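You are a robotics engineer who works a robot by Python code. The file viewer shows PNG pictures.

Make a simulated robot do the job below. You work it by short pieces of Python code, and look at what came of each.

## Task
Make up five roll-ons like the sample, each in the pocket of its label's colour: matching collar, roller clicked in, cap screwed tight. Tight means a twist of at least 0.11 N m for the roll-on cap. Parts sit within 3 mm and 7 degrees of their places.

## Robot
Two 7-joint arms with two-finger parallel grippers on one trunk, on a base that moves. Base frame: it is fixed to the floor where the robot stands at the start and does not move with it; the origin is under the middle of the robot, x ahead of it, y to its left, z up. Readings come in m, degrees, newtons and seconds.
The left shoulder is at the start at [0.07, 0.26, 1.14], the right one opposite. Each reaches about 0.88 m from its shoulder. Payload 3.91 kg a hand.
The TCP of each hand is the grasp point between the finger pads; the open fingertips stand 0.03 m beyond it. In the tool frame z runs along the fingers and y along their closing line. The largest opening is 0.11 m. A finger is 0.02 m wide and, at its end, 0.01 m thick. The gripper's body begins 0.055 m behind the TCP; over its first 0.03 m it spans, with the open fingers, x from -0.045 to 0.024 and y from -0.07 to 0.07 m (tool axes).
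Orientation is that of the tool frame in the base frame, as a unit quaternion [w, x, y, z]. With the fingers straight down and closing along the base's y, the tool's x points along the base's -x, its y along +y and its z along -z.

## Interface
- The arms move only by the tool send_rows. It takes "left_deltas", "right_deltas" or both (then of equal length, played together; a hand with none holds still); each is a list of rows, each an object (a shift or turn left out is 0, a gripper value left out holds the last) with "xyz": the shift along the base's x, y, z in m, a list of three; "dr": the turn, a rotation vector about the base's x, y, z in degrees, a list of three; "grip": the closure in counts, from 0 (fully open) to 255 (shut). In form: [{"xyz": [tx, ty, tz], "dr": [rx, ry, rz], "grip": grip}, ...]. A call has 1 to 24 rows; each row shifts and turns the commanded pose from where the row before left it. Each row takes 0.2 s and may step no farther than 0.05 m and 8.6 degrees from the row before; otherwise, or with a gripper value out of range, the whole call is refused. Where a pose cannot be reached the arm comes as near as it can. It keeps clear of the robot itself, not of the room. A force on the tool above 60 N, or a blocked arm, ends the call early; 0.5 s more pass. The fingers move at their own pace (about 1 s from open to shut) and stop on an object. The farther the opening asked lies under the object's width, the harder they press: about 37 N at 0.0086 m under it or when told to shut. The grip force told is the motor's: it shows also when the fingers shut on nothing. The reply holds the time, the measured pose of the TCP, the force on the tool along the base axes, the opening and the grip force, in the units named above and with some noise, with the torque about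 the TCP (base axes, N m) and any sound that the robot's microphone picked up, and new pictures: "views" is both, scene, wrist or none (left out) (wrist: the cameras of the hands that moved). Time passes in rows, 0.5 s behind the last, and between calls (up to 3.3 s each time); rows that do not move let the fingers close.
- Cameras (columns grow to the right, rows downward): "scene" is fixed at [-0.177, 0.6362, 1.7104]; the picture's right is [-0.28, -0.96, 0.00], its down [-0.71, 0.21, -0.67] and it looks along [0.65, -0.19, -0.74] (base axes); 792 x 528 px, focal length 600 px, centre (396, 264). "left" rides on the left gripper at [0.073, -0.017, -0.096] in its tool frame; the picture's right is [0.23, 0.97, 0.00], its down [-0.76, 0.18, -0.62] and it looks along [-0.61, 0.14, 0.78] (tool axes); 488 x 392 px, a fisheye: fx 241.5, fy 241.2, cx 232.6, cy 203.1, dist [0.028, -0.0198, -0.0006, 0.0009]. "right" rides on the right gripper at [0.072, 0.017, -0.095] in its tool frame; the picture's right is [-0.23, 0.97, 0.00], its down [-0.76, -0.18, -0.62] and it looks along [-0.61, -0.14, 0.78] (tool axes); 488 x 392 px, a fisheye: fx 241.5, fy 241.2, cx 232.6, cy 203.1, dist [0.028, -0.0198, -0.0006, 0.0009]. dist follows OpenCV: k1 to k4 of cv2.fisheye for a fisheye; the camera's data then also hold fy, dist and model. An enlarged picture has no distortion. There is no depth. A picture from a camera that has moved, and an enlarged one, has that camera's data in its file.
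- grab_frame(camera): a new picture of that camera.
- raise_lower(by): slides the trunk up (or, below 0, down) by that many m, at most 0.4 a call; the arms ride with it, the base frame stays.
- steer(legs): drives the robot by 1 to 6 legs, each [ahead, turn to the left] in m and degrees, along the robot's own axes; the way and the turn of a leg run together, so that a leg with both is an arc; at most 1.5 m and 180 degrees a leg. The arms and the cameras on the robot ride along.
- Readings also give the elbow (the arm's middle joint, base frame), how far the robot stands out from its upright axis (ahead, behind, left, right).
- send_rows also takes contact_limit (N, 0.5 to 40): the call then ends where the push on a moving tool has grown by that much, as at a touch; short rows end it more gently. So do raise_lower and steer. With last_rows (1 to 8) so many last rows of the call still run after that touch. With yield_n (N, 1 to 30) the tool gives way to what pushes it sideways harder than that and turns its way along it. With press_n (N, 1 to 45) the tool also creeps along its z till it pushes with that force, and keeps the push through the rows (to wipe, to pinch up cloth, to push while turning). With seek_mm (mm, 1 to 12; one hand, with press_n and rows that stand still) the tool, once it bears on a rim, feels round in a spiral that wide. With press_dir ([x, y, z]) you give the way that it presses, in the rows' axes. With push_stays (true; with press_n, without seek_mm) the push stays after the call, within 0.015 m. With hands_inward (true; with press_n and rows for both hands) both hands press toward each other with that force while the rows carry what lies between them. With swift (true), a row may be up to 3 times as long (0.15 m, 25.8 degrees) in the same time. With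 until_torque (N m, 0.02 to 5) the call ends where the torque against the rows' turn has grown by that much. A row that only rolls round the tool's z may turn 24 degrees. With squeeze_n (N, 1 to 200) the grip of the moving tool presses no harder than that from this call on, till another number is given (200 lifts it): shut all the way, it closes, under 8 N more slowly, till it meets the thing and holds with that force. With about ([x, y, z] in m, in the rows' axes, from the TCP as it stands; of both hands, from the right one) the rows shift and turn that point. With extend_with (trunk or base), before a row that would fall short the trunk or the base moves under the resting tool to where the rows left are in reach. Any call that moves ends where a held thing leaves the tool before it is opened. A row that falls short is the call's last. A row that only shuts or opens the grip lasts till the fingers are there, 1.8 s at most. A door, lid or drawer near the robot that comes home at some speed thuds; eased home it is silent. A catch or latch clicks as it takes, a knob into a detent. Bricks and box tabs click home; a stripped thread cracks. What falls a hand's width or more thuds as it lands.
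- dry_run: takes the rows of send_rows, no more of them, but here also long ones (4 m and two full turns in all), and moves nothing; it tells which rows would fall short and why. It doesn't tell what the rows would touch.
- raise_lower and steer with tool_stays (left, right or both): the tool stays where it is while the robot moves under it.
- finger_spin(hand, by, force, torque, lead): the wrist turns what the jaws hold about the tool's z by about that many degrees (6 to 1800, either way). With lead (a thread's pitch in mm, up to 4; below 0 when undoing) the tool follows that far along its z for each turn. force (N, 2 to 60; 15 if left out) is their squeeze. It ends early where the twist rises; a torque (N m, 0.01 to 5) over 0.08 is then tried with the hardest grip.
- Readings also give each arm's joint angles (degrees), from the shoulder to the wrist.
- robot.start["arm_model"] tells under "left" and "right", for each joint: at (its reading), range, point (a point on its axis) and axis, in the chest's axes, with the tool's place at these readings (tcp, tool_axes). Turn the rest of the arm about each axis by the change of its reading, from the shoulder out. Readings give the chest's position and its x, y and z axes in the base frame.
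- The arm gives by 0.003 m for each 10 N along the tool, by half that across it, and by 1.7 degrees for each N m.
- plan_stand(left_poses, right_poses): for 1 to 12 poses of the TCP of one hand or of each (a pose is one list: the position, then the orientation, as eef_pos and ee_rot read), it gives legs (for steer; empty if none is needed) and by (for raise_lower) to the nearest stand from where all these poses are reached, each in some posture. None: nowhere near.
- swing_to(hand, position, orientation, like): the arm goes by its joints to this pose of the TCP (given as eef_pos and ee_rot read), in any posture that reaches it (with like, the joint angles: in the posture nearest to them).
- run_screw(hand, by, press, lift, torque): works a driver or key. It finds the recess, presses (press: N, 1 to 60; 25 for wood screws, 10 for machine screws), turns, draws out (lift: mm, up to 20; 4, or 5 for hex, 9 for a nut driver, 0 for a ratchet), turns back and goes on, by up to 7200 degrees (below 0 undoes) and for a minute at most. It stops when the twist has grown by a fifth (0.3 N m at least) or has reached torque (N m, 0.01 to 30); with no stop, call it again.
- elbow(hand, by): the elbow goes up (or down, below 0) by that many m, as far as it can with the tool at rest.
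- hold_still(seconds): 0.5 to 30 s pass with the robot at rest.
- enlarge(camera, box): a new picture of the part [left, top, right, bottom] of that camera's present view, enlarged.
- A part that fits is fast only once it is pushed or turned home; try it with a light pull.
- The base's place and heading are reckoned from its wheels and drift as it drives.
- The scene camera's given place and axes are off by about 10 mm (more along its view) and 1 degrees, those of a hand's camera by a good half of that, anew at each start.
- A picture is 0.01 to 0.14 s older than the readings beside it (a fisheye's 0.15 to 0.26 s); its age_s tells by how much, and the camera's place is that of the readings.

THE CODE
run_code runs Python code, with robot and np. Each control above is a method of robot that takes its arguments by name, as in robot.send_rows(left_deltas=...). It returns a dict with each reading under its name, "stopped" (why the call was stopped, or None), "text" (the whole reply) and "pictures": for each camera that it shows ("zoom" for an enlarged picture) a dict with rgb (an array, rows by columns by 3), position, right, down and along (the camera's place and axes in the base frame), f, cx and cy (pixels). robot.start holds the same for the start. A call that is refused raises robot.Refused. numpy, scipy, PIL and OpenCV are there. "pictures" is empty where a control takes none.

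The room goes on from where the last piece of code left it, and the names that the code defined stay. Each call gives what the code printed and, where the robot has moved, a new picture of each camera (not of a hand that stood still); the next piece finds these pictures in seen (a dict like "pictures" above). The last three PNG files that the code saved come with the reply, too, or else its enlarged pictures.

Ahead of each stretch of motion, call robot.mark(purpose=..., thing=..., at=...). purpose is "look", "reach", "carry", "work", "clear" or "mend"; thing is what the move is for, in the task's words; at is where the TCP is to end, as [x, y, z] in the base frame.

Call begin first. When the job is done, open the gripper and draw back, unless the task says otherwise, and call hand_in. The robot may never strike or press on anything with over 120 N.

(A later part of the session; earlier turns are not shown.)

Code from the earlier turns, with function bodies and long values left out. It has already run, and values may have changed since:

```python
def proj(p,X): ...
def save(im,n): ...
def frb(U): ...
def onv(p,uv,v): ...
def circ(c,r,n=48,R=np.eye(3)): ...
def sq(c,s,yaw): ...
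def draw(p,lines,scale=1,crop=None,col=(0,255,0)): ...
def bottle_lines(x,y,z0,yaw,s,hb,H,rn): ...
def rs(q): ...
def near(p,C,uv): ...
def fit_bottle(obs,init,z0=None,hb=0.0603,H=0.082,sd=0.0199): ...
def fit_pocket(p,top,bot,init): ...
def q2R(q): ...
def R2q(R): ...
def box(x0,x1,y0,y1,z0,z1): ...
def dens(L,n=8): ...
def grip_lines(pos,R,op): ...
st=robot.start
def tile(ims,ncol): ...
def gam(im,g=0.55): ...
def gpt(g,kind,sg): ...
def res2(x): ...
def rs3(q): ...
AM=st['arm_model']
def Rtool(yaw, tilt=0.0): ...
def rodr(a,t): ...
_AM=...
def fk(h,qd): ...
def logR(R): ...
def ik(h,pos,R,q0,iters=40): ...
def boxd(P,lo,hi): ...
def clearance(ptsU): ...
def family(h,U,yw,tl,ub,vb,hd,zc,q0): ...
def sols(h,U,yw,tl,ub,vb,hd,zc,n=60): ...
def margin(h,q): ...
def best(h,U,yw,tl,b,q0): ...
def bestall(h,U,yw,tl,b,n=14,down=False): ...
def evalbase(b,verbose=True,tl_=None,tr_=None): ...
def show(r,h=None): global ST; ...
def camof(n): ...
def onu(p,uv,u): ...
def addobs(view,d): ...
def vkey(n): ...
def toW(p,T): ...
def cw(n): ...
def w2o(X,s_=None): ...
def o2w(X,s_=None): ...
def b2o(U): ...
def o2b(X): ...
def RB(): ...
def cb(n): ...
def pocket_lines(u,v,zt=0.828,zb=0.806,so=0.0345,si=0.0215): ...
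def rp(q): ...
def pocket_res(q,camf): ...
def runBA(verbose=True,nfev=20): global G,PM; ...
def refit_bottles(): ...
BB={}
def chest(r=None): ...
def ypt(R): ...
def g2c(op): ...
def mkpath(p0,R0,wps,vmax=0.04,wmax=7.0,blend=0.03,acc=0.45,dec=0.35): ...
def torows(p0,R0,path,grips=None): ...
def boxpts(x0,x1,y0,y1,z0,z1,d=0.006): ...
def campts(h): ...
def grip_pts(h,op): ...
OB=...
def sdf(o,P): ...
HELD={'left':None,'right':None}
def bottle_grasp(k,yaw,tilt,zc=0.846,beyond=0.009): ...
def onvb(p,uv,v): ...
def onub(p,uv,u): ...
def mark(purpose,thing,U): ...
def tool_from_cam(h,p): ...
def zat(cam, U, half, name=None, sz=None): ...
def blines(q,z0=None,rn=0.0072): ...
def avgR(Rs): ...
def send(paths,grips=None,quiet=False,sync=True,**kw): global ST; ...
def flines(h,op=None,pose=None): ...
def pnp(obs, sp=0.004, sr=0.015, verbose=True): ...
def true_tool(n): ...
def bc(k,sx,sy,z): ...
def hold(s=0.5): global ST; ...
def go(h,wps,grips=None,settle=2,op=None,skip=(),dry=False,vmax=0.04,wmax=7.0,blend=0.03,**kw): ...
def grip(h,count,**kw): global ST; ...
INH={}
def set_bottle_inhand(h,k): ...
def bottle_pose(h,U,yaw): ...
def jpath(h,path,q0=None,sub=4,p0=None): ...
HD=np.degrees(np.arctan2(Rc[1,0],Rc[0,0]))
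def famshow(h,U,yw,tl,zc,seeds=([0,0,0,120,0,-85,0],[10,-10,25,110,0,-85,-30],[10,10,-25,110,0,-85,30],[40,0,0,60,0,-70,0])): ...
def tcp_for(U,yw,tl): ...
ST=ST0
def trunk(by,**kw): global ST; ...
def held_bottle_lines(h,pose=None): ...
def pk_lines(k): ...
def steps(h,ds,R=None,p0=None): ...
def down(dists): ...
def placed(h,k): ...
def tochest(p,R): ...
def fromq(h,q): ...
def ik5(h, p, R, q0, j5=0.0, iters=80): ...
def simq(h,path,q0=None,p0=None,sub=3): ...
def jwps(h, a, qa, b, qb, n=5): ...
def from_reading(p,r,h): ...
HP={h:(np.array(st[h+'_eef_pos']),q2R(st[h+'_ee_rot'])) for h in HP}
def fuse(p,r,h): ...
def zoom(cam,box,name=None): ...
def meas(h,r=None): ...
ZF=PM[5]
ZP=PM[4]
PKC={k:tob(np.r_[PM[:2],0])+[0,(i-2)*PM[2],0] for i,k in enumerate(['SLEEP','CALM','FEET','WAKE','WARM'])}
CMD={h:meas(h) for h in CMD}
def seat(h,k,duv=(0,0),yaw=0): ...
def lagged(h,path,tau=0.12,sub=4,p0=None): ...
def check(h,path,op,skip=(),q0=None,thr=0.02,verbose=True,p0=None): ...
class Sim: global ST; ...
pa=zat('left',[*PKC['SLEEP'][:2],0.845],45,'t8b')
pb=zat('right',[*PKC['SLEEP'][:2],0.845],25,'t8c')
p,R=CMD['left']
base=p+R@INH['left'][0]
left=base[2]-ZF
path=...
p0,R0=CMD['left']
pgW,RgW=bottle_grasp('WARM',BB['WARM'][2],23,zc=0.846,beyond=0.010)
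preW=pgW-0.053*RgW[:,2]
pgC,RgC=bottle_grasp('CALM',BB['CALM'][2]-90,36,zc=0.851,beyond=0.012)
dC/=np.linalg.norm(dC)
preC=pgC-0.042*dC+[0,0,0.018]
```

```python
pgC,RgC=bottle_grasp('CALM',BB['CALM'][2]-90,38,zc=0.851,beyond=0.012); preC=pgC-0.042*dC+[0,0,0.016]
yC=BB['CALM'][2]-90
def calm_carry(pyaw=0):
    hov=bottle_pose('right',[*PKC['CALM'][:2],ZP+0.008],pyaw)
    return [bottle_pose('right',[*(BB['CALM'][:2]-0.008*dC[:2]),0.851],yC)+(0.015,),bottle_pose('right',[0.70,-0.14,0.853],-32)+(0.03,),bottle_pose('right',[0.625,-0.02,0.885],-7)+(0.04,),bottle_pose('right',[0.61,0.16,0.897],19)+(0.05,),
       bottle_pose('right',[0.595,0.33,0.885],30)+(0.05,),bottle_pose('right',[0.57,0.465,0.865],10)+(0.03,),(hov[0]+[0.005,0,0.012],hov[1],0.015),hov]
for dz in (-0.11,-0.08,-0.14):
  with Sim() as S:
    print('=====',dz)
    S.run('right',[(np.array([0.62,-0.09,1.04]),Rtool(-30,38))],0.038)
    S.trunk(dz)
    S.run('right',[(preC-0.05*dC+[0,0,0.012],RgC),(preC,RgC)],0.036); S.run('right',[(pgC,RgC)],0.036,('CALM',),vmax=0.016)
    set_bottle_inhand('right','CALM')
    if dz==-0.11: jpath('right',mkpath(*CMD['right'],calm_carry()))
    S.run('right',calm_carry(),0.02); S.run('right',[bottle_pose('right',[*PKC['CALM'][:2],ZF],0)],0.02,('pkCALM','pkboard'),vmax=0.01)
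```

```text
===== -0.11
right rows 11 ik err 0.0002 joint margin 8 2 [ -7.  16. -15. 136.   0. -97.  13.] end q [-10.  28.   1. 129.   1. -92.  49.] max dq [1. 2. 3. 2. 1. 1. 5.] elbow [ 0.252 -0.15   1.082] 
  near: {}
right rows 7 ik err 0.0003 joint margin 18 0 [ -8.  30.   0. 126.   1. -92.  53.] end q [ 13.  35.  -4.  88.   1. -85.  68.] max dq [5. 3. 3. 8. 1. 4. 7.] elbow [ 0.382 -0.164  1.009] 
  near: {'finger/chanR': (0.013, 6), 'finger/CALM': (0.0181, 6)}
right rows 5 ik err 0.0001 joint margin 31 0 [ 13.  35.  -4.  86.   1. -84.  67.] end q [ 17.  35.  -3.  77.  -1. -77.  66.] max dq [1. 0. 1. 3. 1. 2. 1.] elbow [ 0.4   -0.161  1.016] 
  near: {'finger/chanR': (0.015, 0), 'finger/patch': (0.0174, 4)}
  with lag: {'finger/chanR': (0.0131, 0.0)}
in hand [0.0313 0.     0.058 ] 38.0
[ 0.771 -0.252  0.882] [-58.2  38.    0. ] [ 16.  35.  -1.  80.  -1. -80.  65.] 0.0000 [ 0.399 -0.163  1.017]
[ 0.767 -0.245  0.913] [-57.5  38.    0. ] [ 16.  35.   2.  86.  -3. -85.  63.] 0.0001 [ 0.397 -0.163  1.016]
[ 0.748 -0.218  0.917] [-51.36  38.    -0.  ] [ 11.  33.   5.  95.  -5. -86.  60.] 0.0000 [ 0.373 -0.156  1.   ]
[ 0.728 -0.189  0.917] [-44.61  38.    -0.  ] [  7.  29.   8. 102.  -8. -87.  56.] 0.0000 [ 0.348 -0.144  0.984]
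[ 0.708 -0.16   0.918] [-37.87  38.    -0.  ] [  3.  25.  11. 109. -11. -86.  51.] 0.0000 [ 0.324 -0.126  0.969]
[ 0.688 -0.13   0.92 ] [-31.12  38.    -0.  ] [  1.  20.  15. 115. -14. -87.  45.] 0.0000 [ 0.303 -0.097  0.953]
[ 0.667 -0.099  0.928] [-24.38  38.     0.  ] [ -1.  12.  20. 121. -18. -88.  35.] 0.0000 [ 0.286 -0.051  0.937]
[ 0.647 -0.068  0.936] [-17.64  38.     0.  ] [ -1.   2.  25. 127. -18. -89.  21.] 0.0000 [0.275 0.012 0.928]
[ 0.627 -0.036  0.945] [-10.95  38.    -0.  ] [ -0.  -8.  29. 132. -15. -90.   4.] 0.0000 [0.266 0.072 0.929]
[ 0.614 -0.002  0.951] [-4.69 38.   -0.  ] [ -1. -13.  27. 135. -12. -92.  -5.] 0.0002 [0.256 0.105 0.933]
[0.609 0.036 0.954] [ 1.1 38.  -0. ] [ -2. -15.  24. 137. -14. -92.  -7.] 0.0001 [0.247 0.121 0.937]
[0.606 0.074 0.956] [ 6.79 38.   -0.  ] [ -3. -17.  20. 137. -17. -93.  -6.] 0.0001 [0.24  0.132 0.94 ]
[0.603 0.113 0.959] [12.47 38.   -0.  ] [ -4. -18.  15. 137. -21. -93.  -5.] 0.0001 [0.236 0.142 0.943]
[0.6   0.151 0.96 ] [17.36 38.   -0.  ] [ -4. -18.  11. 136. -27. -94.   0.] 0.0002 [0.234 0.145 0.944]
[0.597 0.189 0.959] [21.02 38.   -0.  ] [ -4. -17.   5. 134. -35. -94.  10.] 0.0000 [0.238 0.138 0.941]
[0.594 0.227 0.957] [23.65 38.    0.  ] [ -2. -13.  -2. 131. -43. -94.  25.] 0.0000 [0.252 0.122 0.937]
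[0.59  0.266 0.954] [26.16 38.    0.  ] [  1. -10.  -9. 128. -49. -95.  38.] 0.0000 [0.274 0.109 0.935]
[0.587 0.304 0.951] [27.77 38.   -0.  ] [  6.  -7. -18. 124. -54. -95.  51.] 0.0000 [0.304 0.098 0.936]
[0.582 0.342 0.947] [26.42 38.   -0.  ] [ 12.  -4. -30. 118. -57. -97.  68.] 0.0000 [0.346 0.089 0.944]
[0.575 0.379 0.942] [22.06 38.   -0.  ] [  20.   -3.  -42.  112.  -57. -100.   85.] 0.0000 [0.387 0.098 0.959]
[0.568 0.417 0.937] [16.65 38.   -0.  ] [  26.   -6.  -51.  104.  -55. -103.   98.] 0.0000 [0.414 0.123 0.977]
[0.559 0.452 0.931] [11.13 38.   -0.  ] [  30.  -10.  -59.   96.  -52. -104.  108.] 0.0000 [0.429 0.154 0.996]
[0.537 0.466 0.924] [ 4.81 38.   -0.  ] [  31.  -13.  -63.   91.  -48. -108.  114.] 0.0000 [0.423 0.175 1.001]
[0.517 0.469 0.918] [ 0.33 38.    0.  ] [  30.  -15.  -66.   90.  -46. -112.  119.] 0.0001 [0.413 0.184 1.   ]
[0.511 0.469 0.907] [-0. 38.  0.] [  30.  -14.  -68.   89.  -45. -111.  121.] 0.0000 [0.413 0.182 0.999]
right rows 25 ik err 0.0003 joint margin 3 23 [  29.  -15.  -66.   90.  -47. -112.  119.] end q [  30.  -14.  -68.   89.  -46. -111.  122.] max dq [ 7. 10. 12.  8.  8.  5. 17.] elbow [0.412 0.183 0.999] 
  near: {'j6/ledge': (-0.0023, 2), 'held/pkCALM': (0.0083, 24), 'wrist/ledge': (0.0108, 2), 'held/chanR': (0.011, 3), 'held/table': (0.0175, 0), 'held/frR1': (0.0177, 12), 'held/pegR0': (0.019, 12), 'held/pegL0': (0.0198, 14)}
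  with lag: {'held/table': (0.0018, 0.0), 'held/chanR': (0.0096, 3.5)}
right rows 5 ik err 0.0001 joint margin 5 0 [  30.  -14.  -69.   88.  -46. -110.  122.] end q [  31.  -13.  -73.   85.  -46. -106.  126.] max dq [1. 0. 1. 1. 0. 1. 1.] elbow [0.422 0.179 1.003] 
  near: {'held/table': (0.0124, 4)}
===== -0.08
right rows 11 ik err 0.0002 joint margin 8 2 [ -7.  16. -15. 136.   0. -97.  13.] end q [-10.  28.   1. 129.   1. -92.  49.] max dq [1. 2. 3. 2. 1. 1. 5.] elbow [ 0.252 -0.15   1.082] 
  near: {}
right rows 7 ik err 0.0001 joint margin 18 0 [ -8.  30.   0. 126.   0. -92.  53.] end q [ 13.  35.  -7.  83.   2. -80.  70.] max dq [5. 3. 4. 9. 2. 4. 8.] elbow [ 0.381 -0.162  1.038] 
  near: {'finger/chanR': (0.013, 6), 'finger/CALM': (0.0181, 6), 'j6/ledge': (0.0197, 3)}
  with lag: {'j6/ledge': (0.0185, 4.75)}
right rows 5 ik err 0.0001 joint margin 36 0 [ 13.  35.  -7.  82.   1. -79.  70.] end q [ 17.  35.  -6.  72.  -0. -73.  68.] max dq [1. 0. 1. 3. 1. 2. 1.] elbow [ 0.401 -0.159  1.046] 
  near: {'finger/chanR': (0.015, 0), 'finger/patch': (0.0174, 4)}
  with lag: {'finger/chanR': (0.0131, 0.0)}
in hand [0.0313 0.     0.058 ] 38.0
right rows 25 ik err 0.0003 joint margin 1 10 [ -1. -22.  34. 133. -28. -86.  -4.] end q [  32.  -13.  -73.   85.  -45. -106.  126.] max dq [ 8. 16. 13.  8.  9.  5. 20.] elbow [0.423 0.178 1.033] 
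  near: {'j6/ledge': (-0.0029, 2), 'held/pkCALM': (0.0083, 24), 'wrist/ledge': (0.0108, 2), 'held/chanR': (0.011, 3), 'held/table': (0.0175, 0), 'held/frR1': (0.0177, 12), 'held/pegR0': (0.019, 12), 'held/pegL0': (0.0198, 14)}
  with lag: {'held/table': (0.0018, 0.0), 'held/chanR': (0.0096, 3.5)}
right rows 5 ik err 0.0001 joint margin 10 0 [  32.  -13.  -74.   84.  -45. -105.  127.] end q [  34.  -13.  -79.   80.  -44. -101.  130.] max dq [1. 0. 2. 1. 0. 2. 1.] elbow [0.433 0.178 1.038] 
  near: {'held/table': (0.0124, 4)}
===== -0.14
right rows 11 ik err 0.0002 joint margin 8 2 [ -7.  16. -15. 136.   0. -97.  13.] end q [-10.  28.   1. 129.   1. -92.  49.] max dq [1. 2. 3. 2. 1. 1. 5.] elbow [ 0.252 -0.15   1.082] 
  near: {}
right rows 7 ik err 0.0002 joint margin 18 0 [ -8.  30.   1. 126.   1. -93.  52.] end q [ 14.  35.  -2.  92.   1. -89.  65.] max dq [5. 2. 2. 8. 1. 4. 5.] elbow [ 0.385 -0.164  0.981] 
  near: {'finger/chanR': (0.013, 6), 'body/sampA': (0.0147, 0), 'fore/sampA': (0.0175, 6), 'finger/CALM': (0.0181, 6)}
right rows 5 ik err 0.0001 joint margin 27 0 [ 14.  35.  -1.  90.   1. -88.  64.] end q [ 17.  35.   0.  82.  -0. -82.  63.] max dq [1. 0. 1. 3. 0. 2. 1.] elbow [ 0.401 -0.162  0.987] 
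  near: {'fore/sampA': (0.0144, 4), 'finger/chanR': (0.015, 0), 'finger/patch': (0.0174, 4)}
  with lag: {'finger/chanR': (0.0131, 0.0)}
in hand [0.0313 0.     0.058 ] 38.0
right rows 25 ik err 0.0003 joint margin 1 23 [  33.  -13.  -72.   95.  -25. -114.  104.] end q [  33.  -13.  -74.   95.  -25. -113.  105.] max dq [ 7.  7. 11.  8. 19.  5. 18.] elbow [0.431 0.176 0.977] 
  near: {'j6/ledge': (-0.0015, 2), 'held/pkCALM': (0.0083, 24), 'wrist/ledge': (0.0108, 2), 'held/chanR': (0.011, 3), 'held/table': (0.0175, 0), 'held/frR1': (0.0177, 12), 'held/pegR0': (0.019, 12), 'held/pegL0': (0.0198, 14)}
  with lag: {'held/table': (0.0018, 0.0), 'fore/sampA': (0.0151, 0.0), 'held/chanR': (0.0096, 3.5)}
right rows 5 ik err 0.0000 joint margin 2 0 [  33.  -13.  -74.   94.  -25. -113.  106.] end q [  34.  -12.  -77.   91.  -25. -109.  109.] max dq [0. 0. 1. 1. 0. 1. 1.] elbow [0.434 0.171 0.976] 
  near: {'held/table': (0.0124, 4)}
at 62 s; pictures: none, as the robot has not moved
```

```python
p,R,pts,axs=fk('right',AM['right']['at']); c0=np.array(st['chest position']); W=HP['right'][0]+[0,0,0.19]
pg_=cw('grip')
for L_ in (0.04,0.05,0.06): print(L_,proj(pg_,W+axs[5]*L_))
Rj=np.stack([np.cross(axs[5],[0,0,1]),[0,0,1],axs[5]],1)
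save(draw(pg_,[circ(W+axs[5]*0.044,0.036,R=Rj),circ(W+axs[5]*0.058,0.008,R=Rj),circ(W-axs[5]*0.044,0.036,R=Rj)],2,(640,0,792,300)),'o1.png')
def famclear(h,pose,zc,q0,skip=()):
    c,Rc=chest(); yw,tl,_=ypt(pose[1])
    for q,P in family(h,pose[0],yw,tl,c[0],c[1],HD,zc,q0):
        ax=Rc@fk(h,q)[3].T
        j6=np.vstack([circ(P[5]+s_*0.046*ax[:,5],0.037,16,np.linalg.svd(ax[:,5][None])[2][[1,2,0]].T) for s_ in (1,-1)]+[P[5]+0.062*ax[:,5],P[5]-0.062*ax[:,5]])
        j5=np.vstack([circ(P[4]+s_*0.046*ax[:,4],0.037,16,np.linalg.svd(ax[:,4][None])[2][[1,2,0]].T) for s_ in (1,-1)]+[P[4]+0.062*ax[:,4],P[4]-0.062*ax[:,4]])
        fo=np.linspace(P[3],P[4],12)
        print(q.round(0),'el',P[3].round(2),'j5',P[4].round(3),'ledge j6 %.3f j5 %.3f'%(sdf(OB['ledge'],j6).min(),sdf(OB['ledge'],j5).min()),'fore/sample %.3f'%(min(sdf(OB[k],fo).min() for k in ('sampA','sampB'))-0.05))
pgC,RgC=bottle_grasp('CALM',yC,40,zc=0.846,beyond=0.009)
famclear('right',(pgC+[0,0,0.052],RgC),1.32,[16,35,2,86,-3,-85,63]); print()
famclear('right',(pgC,RgC),1.32,[16,35,2,86,-3,-85,63])
```

```text
0.04 [768.822  114.8672]
0.05 [759.5333 123.5357]
0.06 [750.1135 132.3266]
[  92.    8.  145.   83.   -1.  -11. -115.] el [0.63 0.02 1.31] j5 [ 0.695 -0.104  1.122] ledge j6 0.004 j5 -0.045 fore/sample 0.185
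[  87.    3.  134.   83.    8.  -11. -107.] el [0.62 0.05 1.28] j5 [ 0.695 -0.102  1.121] ledge j6 0.003 j5 -0.040 fore/sample 0.185
[ 82.  -2. 123.  83.  17. -12. -99.] el [0.62 0.08 1.25] j5 [ 0.696 -0.1    1.119] ledge j6 0.003 j5 -0.033 fore/sample 0.184
[ 76.  -5. 111.  82.  25. -15. -90.] el [0.61 0.09 1.22] j5 [ 0.698 -0.097  1.117] ledge j6 0.002 j5 -0.025 fore/sample 0.184
[ 69.  -7. 100.  81.  33. -18. -82.] el [0.59 0.1  1.18] j5 [ 0.701 -0.094  1.114] ledge j6 0.003 j5 -0.015 fore/sample 0.184
[ 63.  -7.  88.  80.  40. -22. -74.] el [0.58 0.1  1.15] j5 [ 0.703 -0.089  1.11 ] ledge j6 0.003 j5 -0.013 fore/sample 0.183
[ 56.  -7.  76.  79.  46. -27. -66.] el [0.56 0.1  1.11] j5 [ 0.705 -0.085  1.104] ledge j6 0.004 j5 -0.022 fore/sample 0.180
[ 49.  -5.  64.  78.  52. -32. -58.] el [0.54 0.08 1.08] j5 [ 0.706 -0.08   1.096] ledge j6 0.004 j5 -0.030 fore/sample 0.170
[ 43.  -2.  52.  77.  57. -39. -50.] el [0.52 0.06 1.06] j5 [ 0.705 -0.076  1.086] ledge j6 0.006 j5 -0.025 fore/sample 0.151
[ 38.   2.  40.  76.  61. -46. -41.] el [0.5  0.04 1.04] j5 [ 0.703 -0.072  1.074] ledge j6 0.007 j5 -0.012 fore/sample 0.129
[ 33.   7.  29.  75.  64. -53. -32.] el [0.48 0.01 1.02] j5 [ 0.698 -0.071  1.062] ledge j6 0.010 j5 0.000 fore/sample 0.104
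[ 29.  12.  18.  75.  64. -61. -22.] el [ 0.46 -0.02  1.01] j5 [ 0.69  -0.074  1.048] ledge j6 0.013 j5 0.012 fore/sample 0.081
[ 26.  18.   9.  76.  62. -68. -11.] el [ 0.45 -0.06  1.01] j5 [ 0.68  -0.079  1.037] ledge j6 0.018 j5 0.027 fore/sample 0.063
[ 23.  23.   2.  77.  57. -73.   2.] el [ 0.43 -0.09  1.01] j5 [ 0.667 -0.089  1.029] ledge j6 0.024 j5 0.034 fore/sample 0.051
[ 20.  27.  -2.  79.  48. -77.  15.] el [ 0.42 -0.11  1.01] j5 [ 0.655 -0.102  1.026] ledge j6 0.016 j5 0.038 fore/sample 0.046
[ 19.  30.  -4.  81.  37. -80.  28.] el [ 0.41 -0.13  1.02] j5 [ 0.644 -0.116  1.027] ledge j6 0.011 j5 0.040 fore/sample 0.048
[ 17.  33.  -4.  82.  25. -81.  41.] el [ 0.4  -0.15  1.02] j5 [ 0.637 -0.131  1.032] ledge j6 0.008 j5 0.039 fore/sample 0.052
[ 16.  35.  -3.  83.  12. -82.  54.] el [ 0.4  -0.16  1.03] j5 [ 0.632 -0.145  1.039] ledge j6 0.005 j5 0.036 fore/sample 0.059
[ 16.  37.  -3.  83.  -1. -82.  66.] el [ 0.4  -0.17  1.04] j5 [ 0.631 -0.159  1.048] ledge j6 0.004 j5 0.031 fore/sample 0.067
[ 17.  39.  -2.  83. -14. -82.  78.] el [ 0.4  -0.18  1.04] j5 [ 0.633 -0.172  1.058] ledge j6 0.003 j5 0.023 fore/sample 0.077
[ 18.  40.  -3.  82. -26. -81.  91.] el [ 0.4  -0.19  1.05] j5 [ 0.638 -0.183  1.07 ] ledge j6 0.002 j5 0.014 fore/sample 0.089
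[ 20.  43.  -6.  80. -38. -79. 103.] el [ 0.41 -0.2   1.07] j5 [ 0.646 -0.191  1.082] ledge j6 0.003 j5 0.004 fore/sample 0.103
[ 23.  46. -10.  79. -48. -77. 116.] el [ 0.42 -0.21  1.08] j5 [ 0.657 -0.196  1.094] ledge j6 0.004 j5 -0.007 fore/sample 0.118
[ 27.  49. -18.  77. -56. -74. 128.] el [ 0.44 -0.22  1.1 ] j5 [ 0.668 -0.197  1.106] ledge j6 0.005 j5 -0.018 fore/sample 0.135
[ 32.  52. -28.  76. -61. -69. 139.] el [ 0.45 -0.23  1.13] j5 [ 0.679 -0.194  1.116] ledge j6 0.007 j5 -0.027 fore/sample 0.152
[ 39.  55. -41.  75. -64. -64. 148.] el [ 0.46 -0.23  1.15] j5 [ 0.688 -0.188  1.124] ledge j6 0.010 j5 -0.033 fore/sample 0.166
[ 46.  57. -54.  75. -64. -59. 156.] el [ 0.47 -0.24  1.17] j5 [ 0.694 -0.18   1.129] ledge j6 0.012 j5 -0.036 fore/sample 0.177
[ 54.  58. -68.  75. -64. -54. 162.] el [ 0.48 -0.24  1.2 ] j5 [ 0.699 -0.173  1.133] ledge j6 0.015 j5 -0.037 fore/sample 0.186
[ 62.  58. -82.  75. -63. -49. 168.] el [ 0.5  -0.24  1.22] j5 [ 0.703 -0.165  1.135] ledge j6 0.017 j5 -0.044 fore/sample 0.192

[  81.    5.  138.   75.    4.  -10. -105.] el [0.62 0.04 1.24] j5 [ 0.693 -0.102  1.068] ledge j6 0.055 j5 0.013 fore/sample 0.140
[ 76.   1. 126.  75.  12. -11. -95.] el [0.61 0.06 1.21] j5 [ 0.694 -0.1    1.067] ledge j6 0.055 j5 0.020 fore/sample 0.140
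[ 71.  -3. 115.  75.  19. -12. -86.] el [0.6  0.08 1.18] j5 [ 0.695 -0.098  1.065] ledge j6 0.054 j5 0.016 fore/sample 0.140
[ 65.  -5. 103.  74.  27. -15. -77.] el [0.58 0.09 1.15] j5 [ 0.697 -0.094  1.062] ledge j6 0.055 j5 0.009 fore/sample 0.140
[ 59.  -6.  91.  73.  33. -19. -68.] el [0.57 0.09 1.12] j5 [ 0.698 -0.09   1.058] ledge j6 0.056 j5 0.008 fore/sample 0.140
[ 52.  -6.  79.  72.  39. -23. -59.] el [0.55 0.09 1.09] j5 [ 0.699 -0.085  1.052] ledge j6 0.056 j5 0.011 fore/sample 0.138
[ 46.  -4.  67.  71.  44. -29. -50.] el [0.53 0.08 1.07] j5 [ 0.699 -0.081  1.044] ledge j6 0.057 j5 0.017 fore/sample 0.133
[ 41.  -2.  55.  70.  48. -35. -41.] el [0.51 0.06 1.04] j5 [ 0.696 -0.077  1.035] ledge j6 0.059 j5 0.026 fore/sample 0.120
[ 35.   2.  43.  69.  51. -41. -31.] el [0.49 0.04 1.02] j5 [ 0.692 -0.074  1.024] ledge j6 0.062 j5 0.039 fore/sample 0.103
[ 30.   6.  32.  69.  52. -48. -21.] el [0.47 0.01 1.01] j5 [ 0.685 -0.074  1.013] ledge j6 0.066 j5 0.047 fore/sample 0.082
[ 26.  11.  22.  69.  51. -55. -10.] el [ 0.45 -0.02  1.  ] j5 [ 0.676 -0.078  1.002] ledge j6 0.071 j5 0.058 fore/sample 0.061
[ 23.  16.  13.  70.  48. -61.   3.] el [ 0.43 -0.05  1.  ] j5 [ 0.664 -0.085  0.993] ledge j6 0.074 j5 0.069 fore/sample 0.042
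[ 20.  21.   5.  71.  42. -66.  16.] el [ 0.42 -0.08  1.  ] j5 [ 0.653 -0.097  0.988] ledge j6 0.068 j5 0.078 fore/sample 0.028
[ 18.  25.   0.  73.  34. -70.  29.] el [ 0.41 -0.11  1.  ] j5 [ 0.642 -0.111  0.987] ledge j6 0.063 j5 0.080 fore/sample 0.021
[ 17.  29.  -3.  74.  24. -72.  43.] el [ 0.4  -0.13  1.01] j5 [ 0.635 -0.126  0.991] ledge j6 0.059 j5 0.077 fore/sample 0.023
[ 16.  33.  -6.  75.  13. -74.  56.] el [ 0.4  -0.15  1.02] j5 [ 0.63  -0.142  0.998] ledge j6 0.057 j5 0.072 fore/sample 0.028
[ 16.  36.  -8.  75.   2. -74.  69.] el [ 0.4  -0.17  1.03] j5 [ 0.63  -0.156  1.007] ledge j6 0.056 j5 0.065 fore/sample 0.038
[ 17.  39. -11.  75. -10. -74.  82.] el [ 0.4  -0.18  1.05] j5 [ 0.633 -0.169  1.018] ledge j6 0.055 j5 0.054 fore/sample 0.052
[ 19.  42. -14.  74. -21. -73.  95.] el [ 0.41 -0.2   1.06] j5 [ 0.639 -0.179  1.03 ] ledge j6 0.054 j5 0.041 fore/sample 0.066
[ 22.  46. -20.  73. -31. -71. 108.] el [ 0.42 -0.21  1.08] j5 [ 0.648 -0.186  1.042] ledge j6 0.055 j5 0.027 fore/sample 0.081
[ 26.  49. -28.  72. -39. -68. 121.] el [ 0.43 -0.22  1.1 ] j5 [ 0.659 -0.189  1.053] ledge j6 0.056 j5 0.014 fore/sample 0.096
[ 32.  51. -38.  71. -45. -64. 132.] el [ 0.45 -0.22  1.12] j5 [ 0.67  -0.188  1.063] ledge j6 0.058 j5 0.005 fore/sample 0.110
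[ 38.  53. -50.  70. -49. -60. 142.] el [ 0.46 -0.23  1.14] j5 [ 0.68  -0.184  1.071] ledge j6 0.060 j5 -0.002 fore/sample 0.122
[ 45.  55. -62.  69. -51. -56. 150.] el [ 0.47 -0.23  1.16] j5 [ 0.688 -0.177  1.077] ledge j6 0.063 j5 -0.006 fore/sample 0.133
[ 53.  55. -76.  69. -52. -51. 158.] el [ 0.49 -0.23  1.18] j5 [ 0.694 -0.17   1.081] ledge j6 0.065 j5 -0.007 fore/sample 0.140
[ 60.  55. -90.  69. -52. -46. 166.] el [ 0.5  -0.22  1.2 ] j5 [ 0.699 -0.162  1.084] ledge j6 0.068 j5 -0.006 fore/sample 0.146
at 62 s; pictures: o1.png
```

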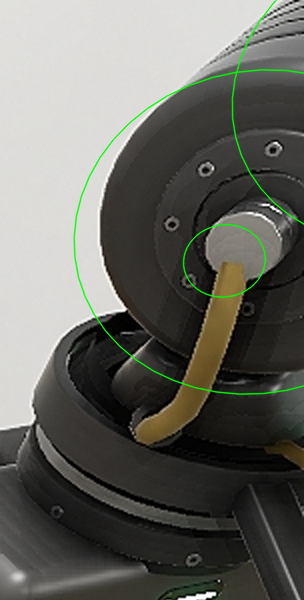

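```python
def hous(c,ax,r=0.033,hl=0.042):
    Bm=np.linalg.svd(ax[None])[2][[1,2,0]].T
    return np.vstack([circ(c+s_*hl*ax,r,12,Bm) for s_ in (1,0,-1)]+[circ(c+s_*0.057*ax,0.009,4,Bm) for s_ in (1,-1)])
def _check(h,path,op,skip=(),q0=None,thr=0.02,verbose=True,p0=None):
    c,Rc=chest(); worst={}; Q=simq(h,path,q0,p0); emax=0
    for i,((p,R),q) in enumerate(zip(path,Q)):
        D=grip_pts(h,op[i] if np.ndim(op) else op)
        if HELD[h] is not None: D['held']=HELD[h]
        W={k:(v@R.T+p,0) for k,v in D.items()}
        pp,RR,pts,axs=fk(h,q); emax=max(emax,np.linalg.norm(Rc@pp+c-p)+0.3*np.linalg.norm(logR(Rc@RR@R.T))); pts=pts@Rc.T+c; axs=axs@Rc.T
        fd=(pts[4]-pts[3]); W['upper']=(np.linspace(pts[1],pts[3],10),0.07); W['fore']=(np.linspace(pts[3],pts[3]+0.8*fd,10),0.048)
        W['j5']=(hous(pts[4],axs[4],0.036,0.046),0); W['j6']=(hous(pts[5],axs[5]),0)
        for k,(P,r) in W.items():
            lo=P.min(0)-r-thr; hi=P.max(0)+r+thr
            for n,o in OB.items():
                if n in skip: continue
                if o[0]=='c' and (o[1][0]+o[2]<lo[0] or o[1][0]-o[2]>hi[0] or o[1][1]+o[2]<lo[1] or o[1][1]-o[2]>hi[1] or o[3]<lo[2]): continue
                if o[0]=='b' and ((np.array(o[2])<lo)|(np.array(o[1])>hi)).any(): continue
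                d=sdf(o,P).min()-r
                if d<thr and d<worst.get((k,n),(9,))[0]: worst[(k,n)]=(round(d,4),i)
    mg=[margin(h,q) for q in Q]; i=int(np.argmin(mg)); dq=np.abs(np.diff(np.vstack([ST[h+'_joint angles'] if q0 is None else q0,Q]),axis=0)).max(0)
    if verbose: print(h,'rows',len(path),'ik err %.4f'%emax,'joint margin %.0f'%mg[i],i,Q[i].round(0),'end q',Q[-1].round(0),'max dq',dq.round(0),'elbow',pts[3].round(3),'\n  near:',{k[0]+'/'+k[1]:(float(v[0]),v[1]) for k,v in sorted(worst.items(),key=lambda a:a[1][0])})
    return Q[-1],worst
preC=pgC-0.042*dC+[0,0,0.016]
rdy=(np.array([0.625,-0.085,1.04]),Rtool(-32,40))
for j5 in (None,35):
  with Sim() as S:
    print('=====',j5)
    if j5 is None: S.run('right',[rdy],0.038)
    else:
        q,e=ik5('right',*rdy,[-10,28,1,129,35,-92,15],j5); print(q.round(1),e); ST['right_joint angles']=q.tolist(); CMD['right']=rdy
    S.trunk(-0.10)
    S.run('right',[(preC-0.05*dC+[0,0,0.012],RgC),(preC,RgC)],0.036); S.run('right',[(pgC,RgC)],0.036,('CALM',),vmax=0.016)
    set_bottle_inhand('right','CALM')
    S.run('right',calm_carry(),0.02); S.run('right',[bottle_pose('right',[*PKC['CALM'][:2],ZF],0)],0.02,('pkCALM','pkboard'),vmax=0.01)
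```

```text
===== None
right rows 11 ik err 0.0003 joint margin 8 2 [ -7.  17. -16. 136.  -2. -96.  16.] end q [ -8.  34.  -3. 128.  -7. -92.  65.] max dq [1. 3. 2. 2. 1. 1. 8.] elbow [ 0.267 -0.176  1.098] 
  near: {}
right rows 7 ik err 0.0002 joint margin 19 0 [ -7.  35.  -4. 125.  -7. -92.  68.] end q [ 13.  38.  -9.  87.  -6. -83.  80.] max dq [5. 2. 3. 8. 1. 4. 5.] elbow [ 0.381 -0.178  1.029] 
  near: {'finger/chanR': (0.0102, 6), 'finger/CALM': (0.0197, 6)}
right rows 5 ik err 0.0001 joint margin 33 0 [ 13.  38.  -9.  85.  -6. -82.  80.] end q [ 17.  38.  -9.  76.  -7. -75.  78.] max dq [1. 0. 0. 3. 0. 2. 0.] elbow [ 0.399 -0.178  1.037] 
  near: {'finger/chanR': (0.0126, 0), 'finger/patch': (0.0192, 4)}
  with lag: {'finger/chanR': (0.0103, 0.0)}
in hand [0.0295 0.     0.0561] 40.0
right rows 25 ik err 0.0002 joint margin 1 9 [  1. -22.  38. 134. -22. -86.  -9.] end q [  30.  -15.  -69.   86.  -54. -110.  131.] max dq [ 7. 18. 13.  9. 11.  5. 28.] elbow [0.412 0.187 1.011] 
  near: {'held/pkCALM': (0.0083, 24), 'j6/ledge': (0.0093, 2), 'held/chanR': (0.011, 3), 'held/table': (0.0175, 0), 'held/frR1': (0.0175, 12), 'held/pegR0': (0.019, 12), 'held/pegL0': (0.02, 14)}
  with lag: {'held/table': (0.0018, 0.0), 'held/chanR': (0.0096, 3.5)}
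right rows 5 ik err 0.0001 joint margin 5 0 [  30.  -15.  -70.   85.  -54. -110.  131.] end q [  33.  -14.  -75.   81.  -53. -105.  136.] max dq [1. 0. 2. 1. 0. 2. 2.] elbow [0.425 0.185 1.017] 
  near: {'held/table': (0.0124, 4)}
===== 35
[ -8.   36.4  -6.6 128.2  -1.6 -92.3  63.6] 4.7889591906788606e-05
right rows 7 ik err 0.0002 joint margin 19 0 [ -6.  37.  -7. 125.  -2. -92.  66.] end q [ 13.  37.  -9.  87.  -1. -83.  75.] max dq [5. 1. 2. 8. 1. 4. 4.] elbow [ 0.38  -0.175  1.026] 
  near: {'finger/chanR': (0.0102, 6), 'finger/CALM': (0.0197, 6)}
right rows 5 ik err 0.0001 joint margin 33 0 [ 13.  37.  -9.  85.  -1. -82.  75.] end q [ 16.  37.  -8.  76.  -3. -75.  74.] max dq [1. 0. 0. 3. 0. 2. 1.] elbow [ 0.398 -0.173  1.033] 
  near: {'finger/chanR': (0.0126, 0), 'finger/patch': (0.0192, 4)}
  with lag: {'finger/chanR': (0.0103, 0.0)}
in hand [0.0295 0.     0.0561] 40.0
right rows 25 ik err 0.0002 joint margin 1 10 [ -2. -22.  30. 136. -19. -86. -11.] end q [  30.  -15.  -69.   86.  -54. -110.  131.] max dq [ 7. 17. 13.  9. 11.  5. 26.] elbow [0.412 0.187 1.011] 
  near: {'held/pkCALM': (0.0083, 24), 'j6/ledge': (0.0102, 2), 'held/chanR': (0.011, 3), 'held/table': (0.0175, 0), 'held/frR1': (0.0175, 12), 'held/pegR0': (0.019, 12), 'held/pegL0': (0.02, 14)}
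  with lag: {'held/table': (0.0018, 0.0), 'held/chanR': (0.0096, 3.5)}
right rows 5 ik err 0.0001 joint margin 5 0 [  30.  -15.  -70.   85.  -54. -110.  131.] end q [  33.  -14.  -75.   81.  -53. -105.  136.] max dq [1. 0. 2. 1. 0. 2. 2.] elbow [0.425 0.185 1.017] 
  near: {'held/table': (0.0124, 4)}
at 62 s; pictures: none, as the robot has not moved
```

```python
from scipy.optimize import minimize
def ik5(h,p,R,q0,j5=0.0):
    pos,Rr=tochest(p,R); q,e,_=ik(h,pos,Rr,q0,100)
    for k in range(200):
        if abs(q[4]-j5)<1: break
        pp,Rc,pts,axs=fk(h,q); J=np.vstack([np.cross(axs,pp-pts).T,0.3*axs.T]); n=np.linalg.svd(J)[2][-1]
        if abs(n[4])<0.05: break
        qn=q+n*np.clip((j5-q[4])/n[4],-3,3)
        if margin(h,qn)<3: break
        q,e,_=ik(h,pos,Rr,qn)
    return q,e
VIA=[[0.70,-0.14,0.853],[0.63,-0.02,0.885],[0.612,0.08,0.897],[0.612,0.17,0.897],[0.60,0.26,0.895],[0.595,0.36,0.885],[0.57,0.465,0.865]]
def calm_carry(ys,z1=0.85):
    hov=bottle_pose('right',[*PKC['CALM'][:2],ZP+0.008],0)
    return [bottle_pose('right',[*(BB['CALM'][:2]-0.008*dC[:2]),z1],yC)+(0.015,)]+[bottle_pose('right',U,y)+(0.04,) for U,y in zip(VIA,ys)]+[(hov[0]+[0.005,0,0.012],hov[1],0.015),hov]
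def pcost(h,path,q0=None,m=10):
    Q=simq(h,path,q0,sub=1); q0=np.array(ST[h+'_joint angles'] if q0 is None else q0); d=np.diff(np.vstack([q0,Q]),axis=0); lim=_AM[h][5]
    mg=np.minimum(Q-lim[:,0],lim[:,1]-Q); return np.sqrt((d**2).sum(1)).sum()+0.02*(d**2).sum()+2*(np.maximum(0,m-mg)**2).sum()/10
best_=None
for dz,tl,j5 in ((-0.11,38,30),(-0.13,38,30),(-0.11,36,35)):
  with Sim() as S:
    S.trunk(dz); pgC,RgC=bottle_grasp('CALM',yC,tl,zc=0.846,beyond=0.009)
    q,e=ik5('right',pgC,RgC,[17,35,-6,75,0,-74,68],j5); ST['right_joint angles']=q.tolist(); CMD['right']=(pgC,RgC); print('====',dz,tl,q.round(0))
    set_bottle_inhand('right','CALM')
    s=minimize(lambda y:pcost('right',mkpath(*CMD['right'],calm_carry(y))),[-28,-5,10,22,28,26,10],method='Powell',options=dict(maxfev=250,xtol=0.5,ftol=1e-2)); print(s.x.round(0),s.fun)
    S.run('right',calm_carry(s.x),0.02); S.run('right',[bottle_pose('right',[*PKC['CALM'][:2],ZF],0)],0.02,('pkCALM','pkboard'),vmax=0.01)
```

```text
==== -0.11 38 [ 18.  27.   1.  75.  30. -75.  32.]
in hand [0.0282 0.     0.0571] 38.0
[-41. -16.  -1.   9.  17.  20.  19.] 264.28882591570266
right rows 26 ik err 0.0002 joint margin 6 24 [  38.  -10.  -86.   93.   -1. -109.   94.] end q [  38.  -10.  -88.   92.   -1. -108.   96.] max dq [4. 4. 5. 9. 6. 6. 7.] elbow [0.455 0.167 1.018] 
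  near: {'held/pkCALM': (0.0083, 25), 'held/chanR': (0.0107, 2), 'j6/ledge': (0.0161, 2), 'held/table': (0.0175, 0)}
  with lag: {'held/table': (0.0018, 0.0), 'held/chanR': (0.0086, 3.25)}
right rows 5 ik err 0.0000 joint margin 7 0 [  38.  -10.  -88.   91.   -1. -108.   96.] end q [  38.  -10.  -90.   88.   -0. -104.   98.] max dq [0. 0. 1. 1. 0. 1. 1.] elbow [0.452 0.164 1.015] 
  near: {'held/table': (0.0124, 4)}
==== -0.13 38 [ 18.  29.  -1.  78.  30. -78.  33.]
in hand [0.0282 0.     0.0571] 38.0
[-44. -21.  -4.   4.  12.  15.  12.] 281.9520775151772
right rows 25 ik err 0.0002 joint margin 3 23 [  38.  -11.  -83.   95.   -3. -112.   94.] end q [  38.  -11.  -85.   94.   -3. -111.   95.] max dq [4. 5. 5. 8. 5. 6. 7.] elbow [0.455 0.17  1.   ] 
  near: {'held/pkCALM': (0.0083, 24), 'held/chanR': (0.0107, 3), 'j6/ledge': (0.014, 2), 'held/table': (0.0174, 0), 'fore/sampA': (0.0182, 0)}
  with lag: {'held/table': (0.0018, 0.0), 'fore/sampA': (0.0101, 0.0), 'held/chanR': (0.0087, 3.25)}
right rows 5 ik err 0.0000 joint margin 5 0 [  38.  -11.  -85.   94.   -3. -110.   96.] end q [  38.  -10.  -88.   91.   -3. -107.   98.] max dq [0. 0. 1. 1. 0. 1. 1.] elbow [0.453 0.166 0.996] 
  near: {'held/table': (0.0124, 4)}
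==== -0.11 36 [ 20.  24.   4.  74.  35. -75.  23.]
in hand [0.0269 0.     0.0581] 36.0
[-39. -13.   4.  13.  21.  22.  14.] 270.89198634663165
right rows 25 ik err 0.0002 joint margin 6 23 [  39.  -10.  -87.   93.    7. -109.   88.] end q [  38.  -10.  -88.   92.    7. -108.   89.] max dq [5. 5. 6. 9. 4. 7. 8.] elbow [0.456 0.167 1.019] 
  near: {'held/pkCALM': (0.0083, 24), 'held/chanR': (0.0103, 2), 'j6/ledge': (0.0145, 1), 'held/table': (0.0177, 0)}
  with lag: {'held/table': (0.0019, 0.0), 'held/chanR': (0.0085, 3.25)}
right rows 5 ik err 0.0000 joint margin 8 0 [  38.  -10.  -88.   91.    7. -107.   89.] end q [  37.  -10.  -90.   88.    7. -104.   91.] max dq [0. 0. 1. 1. 0. 1. 0.] elbow [0.451 0.164 1.014] 
  near: {'held/table': (0.0124, 4)}
at 62 s; pictures: none, as the robot has not moved
```

```python
pgC,RgC=bottle_grasp('CALM',yC,38,zc=0.846,beyond=0.009); preC=pgC-0.042*dC+[0,0,0.018]
rdy=(np.array([0.665,-0.115,1.03]),Rtool(-42,38))
qr,e=ik5('right',*rdy,[0,30,0,118,0,-88,60],35); print(qr.round(1),e)
qa=np.array(ST['right_joint angles']); jp=[fromq('right',qa+(qr-qa)*s_) for s_ in np.linspace(0.1,1,10)]
for p,R in jp[::3]: print(p,ypt(R))
_check('right',jp,0.11,thr=0.05)
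with Sim() as S:
    ST['right_joint angles']=qr.tolist(); CMD['right']=rdy; S.trunk(-0.105)
    S.run('right',[(preC-0.04*dC+[0,0,0.012],RgC),(preC,RgC)],0.036); S.run('right',[(pgC,RgC)],0.036,('CALM',),vmax=0.016)
p0,R0=CMD['left']
path=mkpath(p0,R0,[(p0-0.068*R0[:,2],R0,0.015),(preW+[-0.025,0.007,0.125],RgW)]); q,wo=check('left',path,0.038)
mark('clear','SLEEP bottle',p0-0.068*R0[:,2]); grip('left',g2c(0.038))
mark('reach','WARM bottle',pgW); r=send({'left':path})
```

```text
[  4.   43.8 -25.1 117.4  35.  -95.5  48.8] 0.00011495214690613952
[0.5679 0.1328 1.0221] [24.1  26.29 -6.88]
[0.6011 0.0613 1.0061] [ 3.04 26.34 -6.09]
[ 0.6347 -0.0224  1.0075] [-19.48  30.51  -4.95]
[ 0.6649 -0.1151  1.03  ] [-42.01  38.    -0.  ]
right rows 10 ik err 0.0003 joint margin 11 0 [ -5.  12. -18. 133.   1. -99.   4.] end q [ -0.  36.  -9. 118.   8. -95.  60.] max dq [1. 4. 2. 2. 2. 1. 7.] elbow [ 0.312 -0.181  1.107] 
  near: {'body/ledge': (0.0025, 9), 'finger/ledge': (0.0347, 9)}
right rows 6 ik err 0.0002 joint margin 20 0 [  5.  43. -24. 114.  35. -95.  48.] end q [ 14.  31.  -8.  86.  31. -83.  41.] max dq [3. 3. 5. 8. 2. 4. 3.] elbow [ 0.387 -0.142  1.003] 
  near: {'finger/chanR': (0.0116, 5), 'finger/CALM': (0.0197, 5)}
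right rows 5 ik err 0.0002 joint margin 33 0 [ 15.  31.  -7.  84.  31. -82.  40.] end q [ 18.  28.  -0.  75.  25. -75.  38.] max dq [1. 1. 2. 3. 2. 3. 1.] elbow [ 0.406 -0.124  1.003] 
  near: {'finger/chanR': (0.0132, 0), 'finger/patch': (0.0193, 4)}
  with lag: {'finger/chanR': (0.0116, 0.0)}
left rows 11 ik err 0.0002 joint margin 6 10 [ 36. -17. -27.  70. -10. -86.  16.] end q [ 36. -17. -27.  70. -10. -86.  16.] max dq [5. 6. 5. 8. 1. 6. 7.] elbow [0.411 0.46  1.143] 
  near: {'finger/inSLEEP': (0.0079, 0), 'finger/neckSLEEP': (0.0104, 0)}
  with lag: {'finger/pkSLEEP': (0.0137, 0.0)}
open 0.0386 gf 0.0 F [ 0.  -0.8 -0.7] ["left joints allow a turn about the tool's z of: [360.0, -160.0]"]
left U [0.6621 0.3416 1.0032] ypt [-10.97  22.65  -0.12] err mm [-94.3  30.6 -35. ] deg [-0.03  0.37  5.88] read-cam [-0.7  0.6 -0.4] 
  F [-0.1  0.  -0.2] T [-0.03  0.03  0.  ] open 0.0386 gf 0.0 q [21.9, -8.7, -34.4, 91.6, -7.1, -92.7, 22.5] elbow [0.333 0.501 1.081] chest z 1.4154
t 65.1 stopped: None ["left hand out of reach, approached as far as the arm can: row 8 (row 8: the arm would meet the robot's body; short by 0.025 m and 1.0 degrees)", "left joints allow a turn about the tool's z of: [0.0, -130.0]"]
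at 65 s; pictures: scene, left
```

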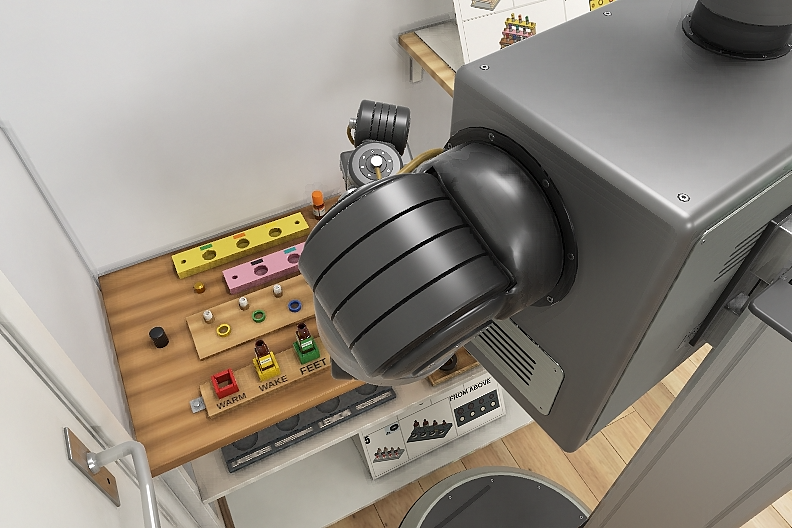

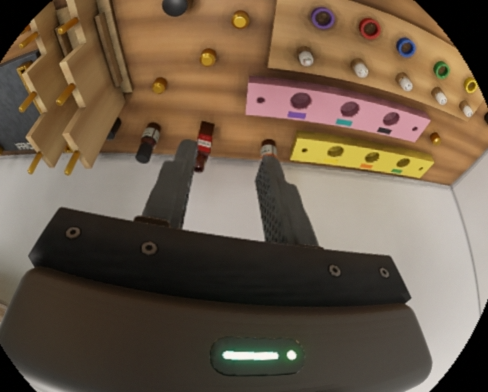

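```python
def dry(h,poses,dz=0):
    rows=torows(*CMD[h],[(p+[0,0,dz],R) for p,R in poses])
    return robot.dry_run(**{h+'_deltas':rows})['text']
for dz in (0.105,0.15,0.2):
    for tl in (23,32):
        pg_,Rg_=bottle_grasp('WARM',BB['WARM'][2],tl,zc=0.846,beyond=0.010)
        print(dz,tl,dry('left',[(pg_-0.053*Rg_[:,2],Rg_),(pg_,Rg_)],dz))
```

```text
0.105 23 left hand would fall short: row 1, 2 (row 1: the arm would meet the robot's body; short by 0.126 m and 6.0 degrees; another posture of the arm reaches the last pose; with extend_with the robot looks for a place from which the rows are in reach)
0.105 32 left hand would fall short: row 1 (row 1: the arm would meet the robot's body; short by 0.114 m and 11.0 degrees; another posture of the arm reaches the last pose; with extend_with the robot looks for a place from which the rows are in reach)
0.15 23 left hand would fall short: row 1, 2 (row 1: the arm would meet the robot's body; short by 0.139 m and 6.0 degrees; another posture of the arm reaches the last pose; with extend_with the robot looks for a place from which the rows are in reach)
0.15 32 left hand would fall short: row 1, 2 (row 1: the arm would meet the robot's body; short by 0.127 m and 11.0 degrees; another posture of the arm reaches the last pose; with extend_with the robot looks for a place from which the rows are in reach)
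0.2 23 left hand would fall short: row 1, 2 (row 1: the arm would meet the robot's body; short by 0.167 m and 5.0 degrees; another posture of the arm reaches the last pose; with extend_with the robot looks for a place from which the rows are in reach)
0.2 32 left hand would fall short: row 1, 2 (row 1: the arm would meet the robot's body; short by 0.136 m and 9.0 degrees; another posture of the arm reaches the last pose; with extend_with the robot looks for a place from which the rows are in reach)
at 65 s; pictures: scene
```

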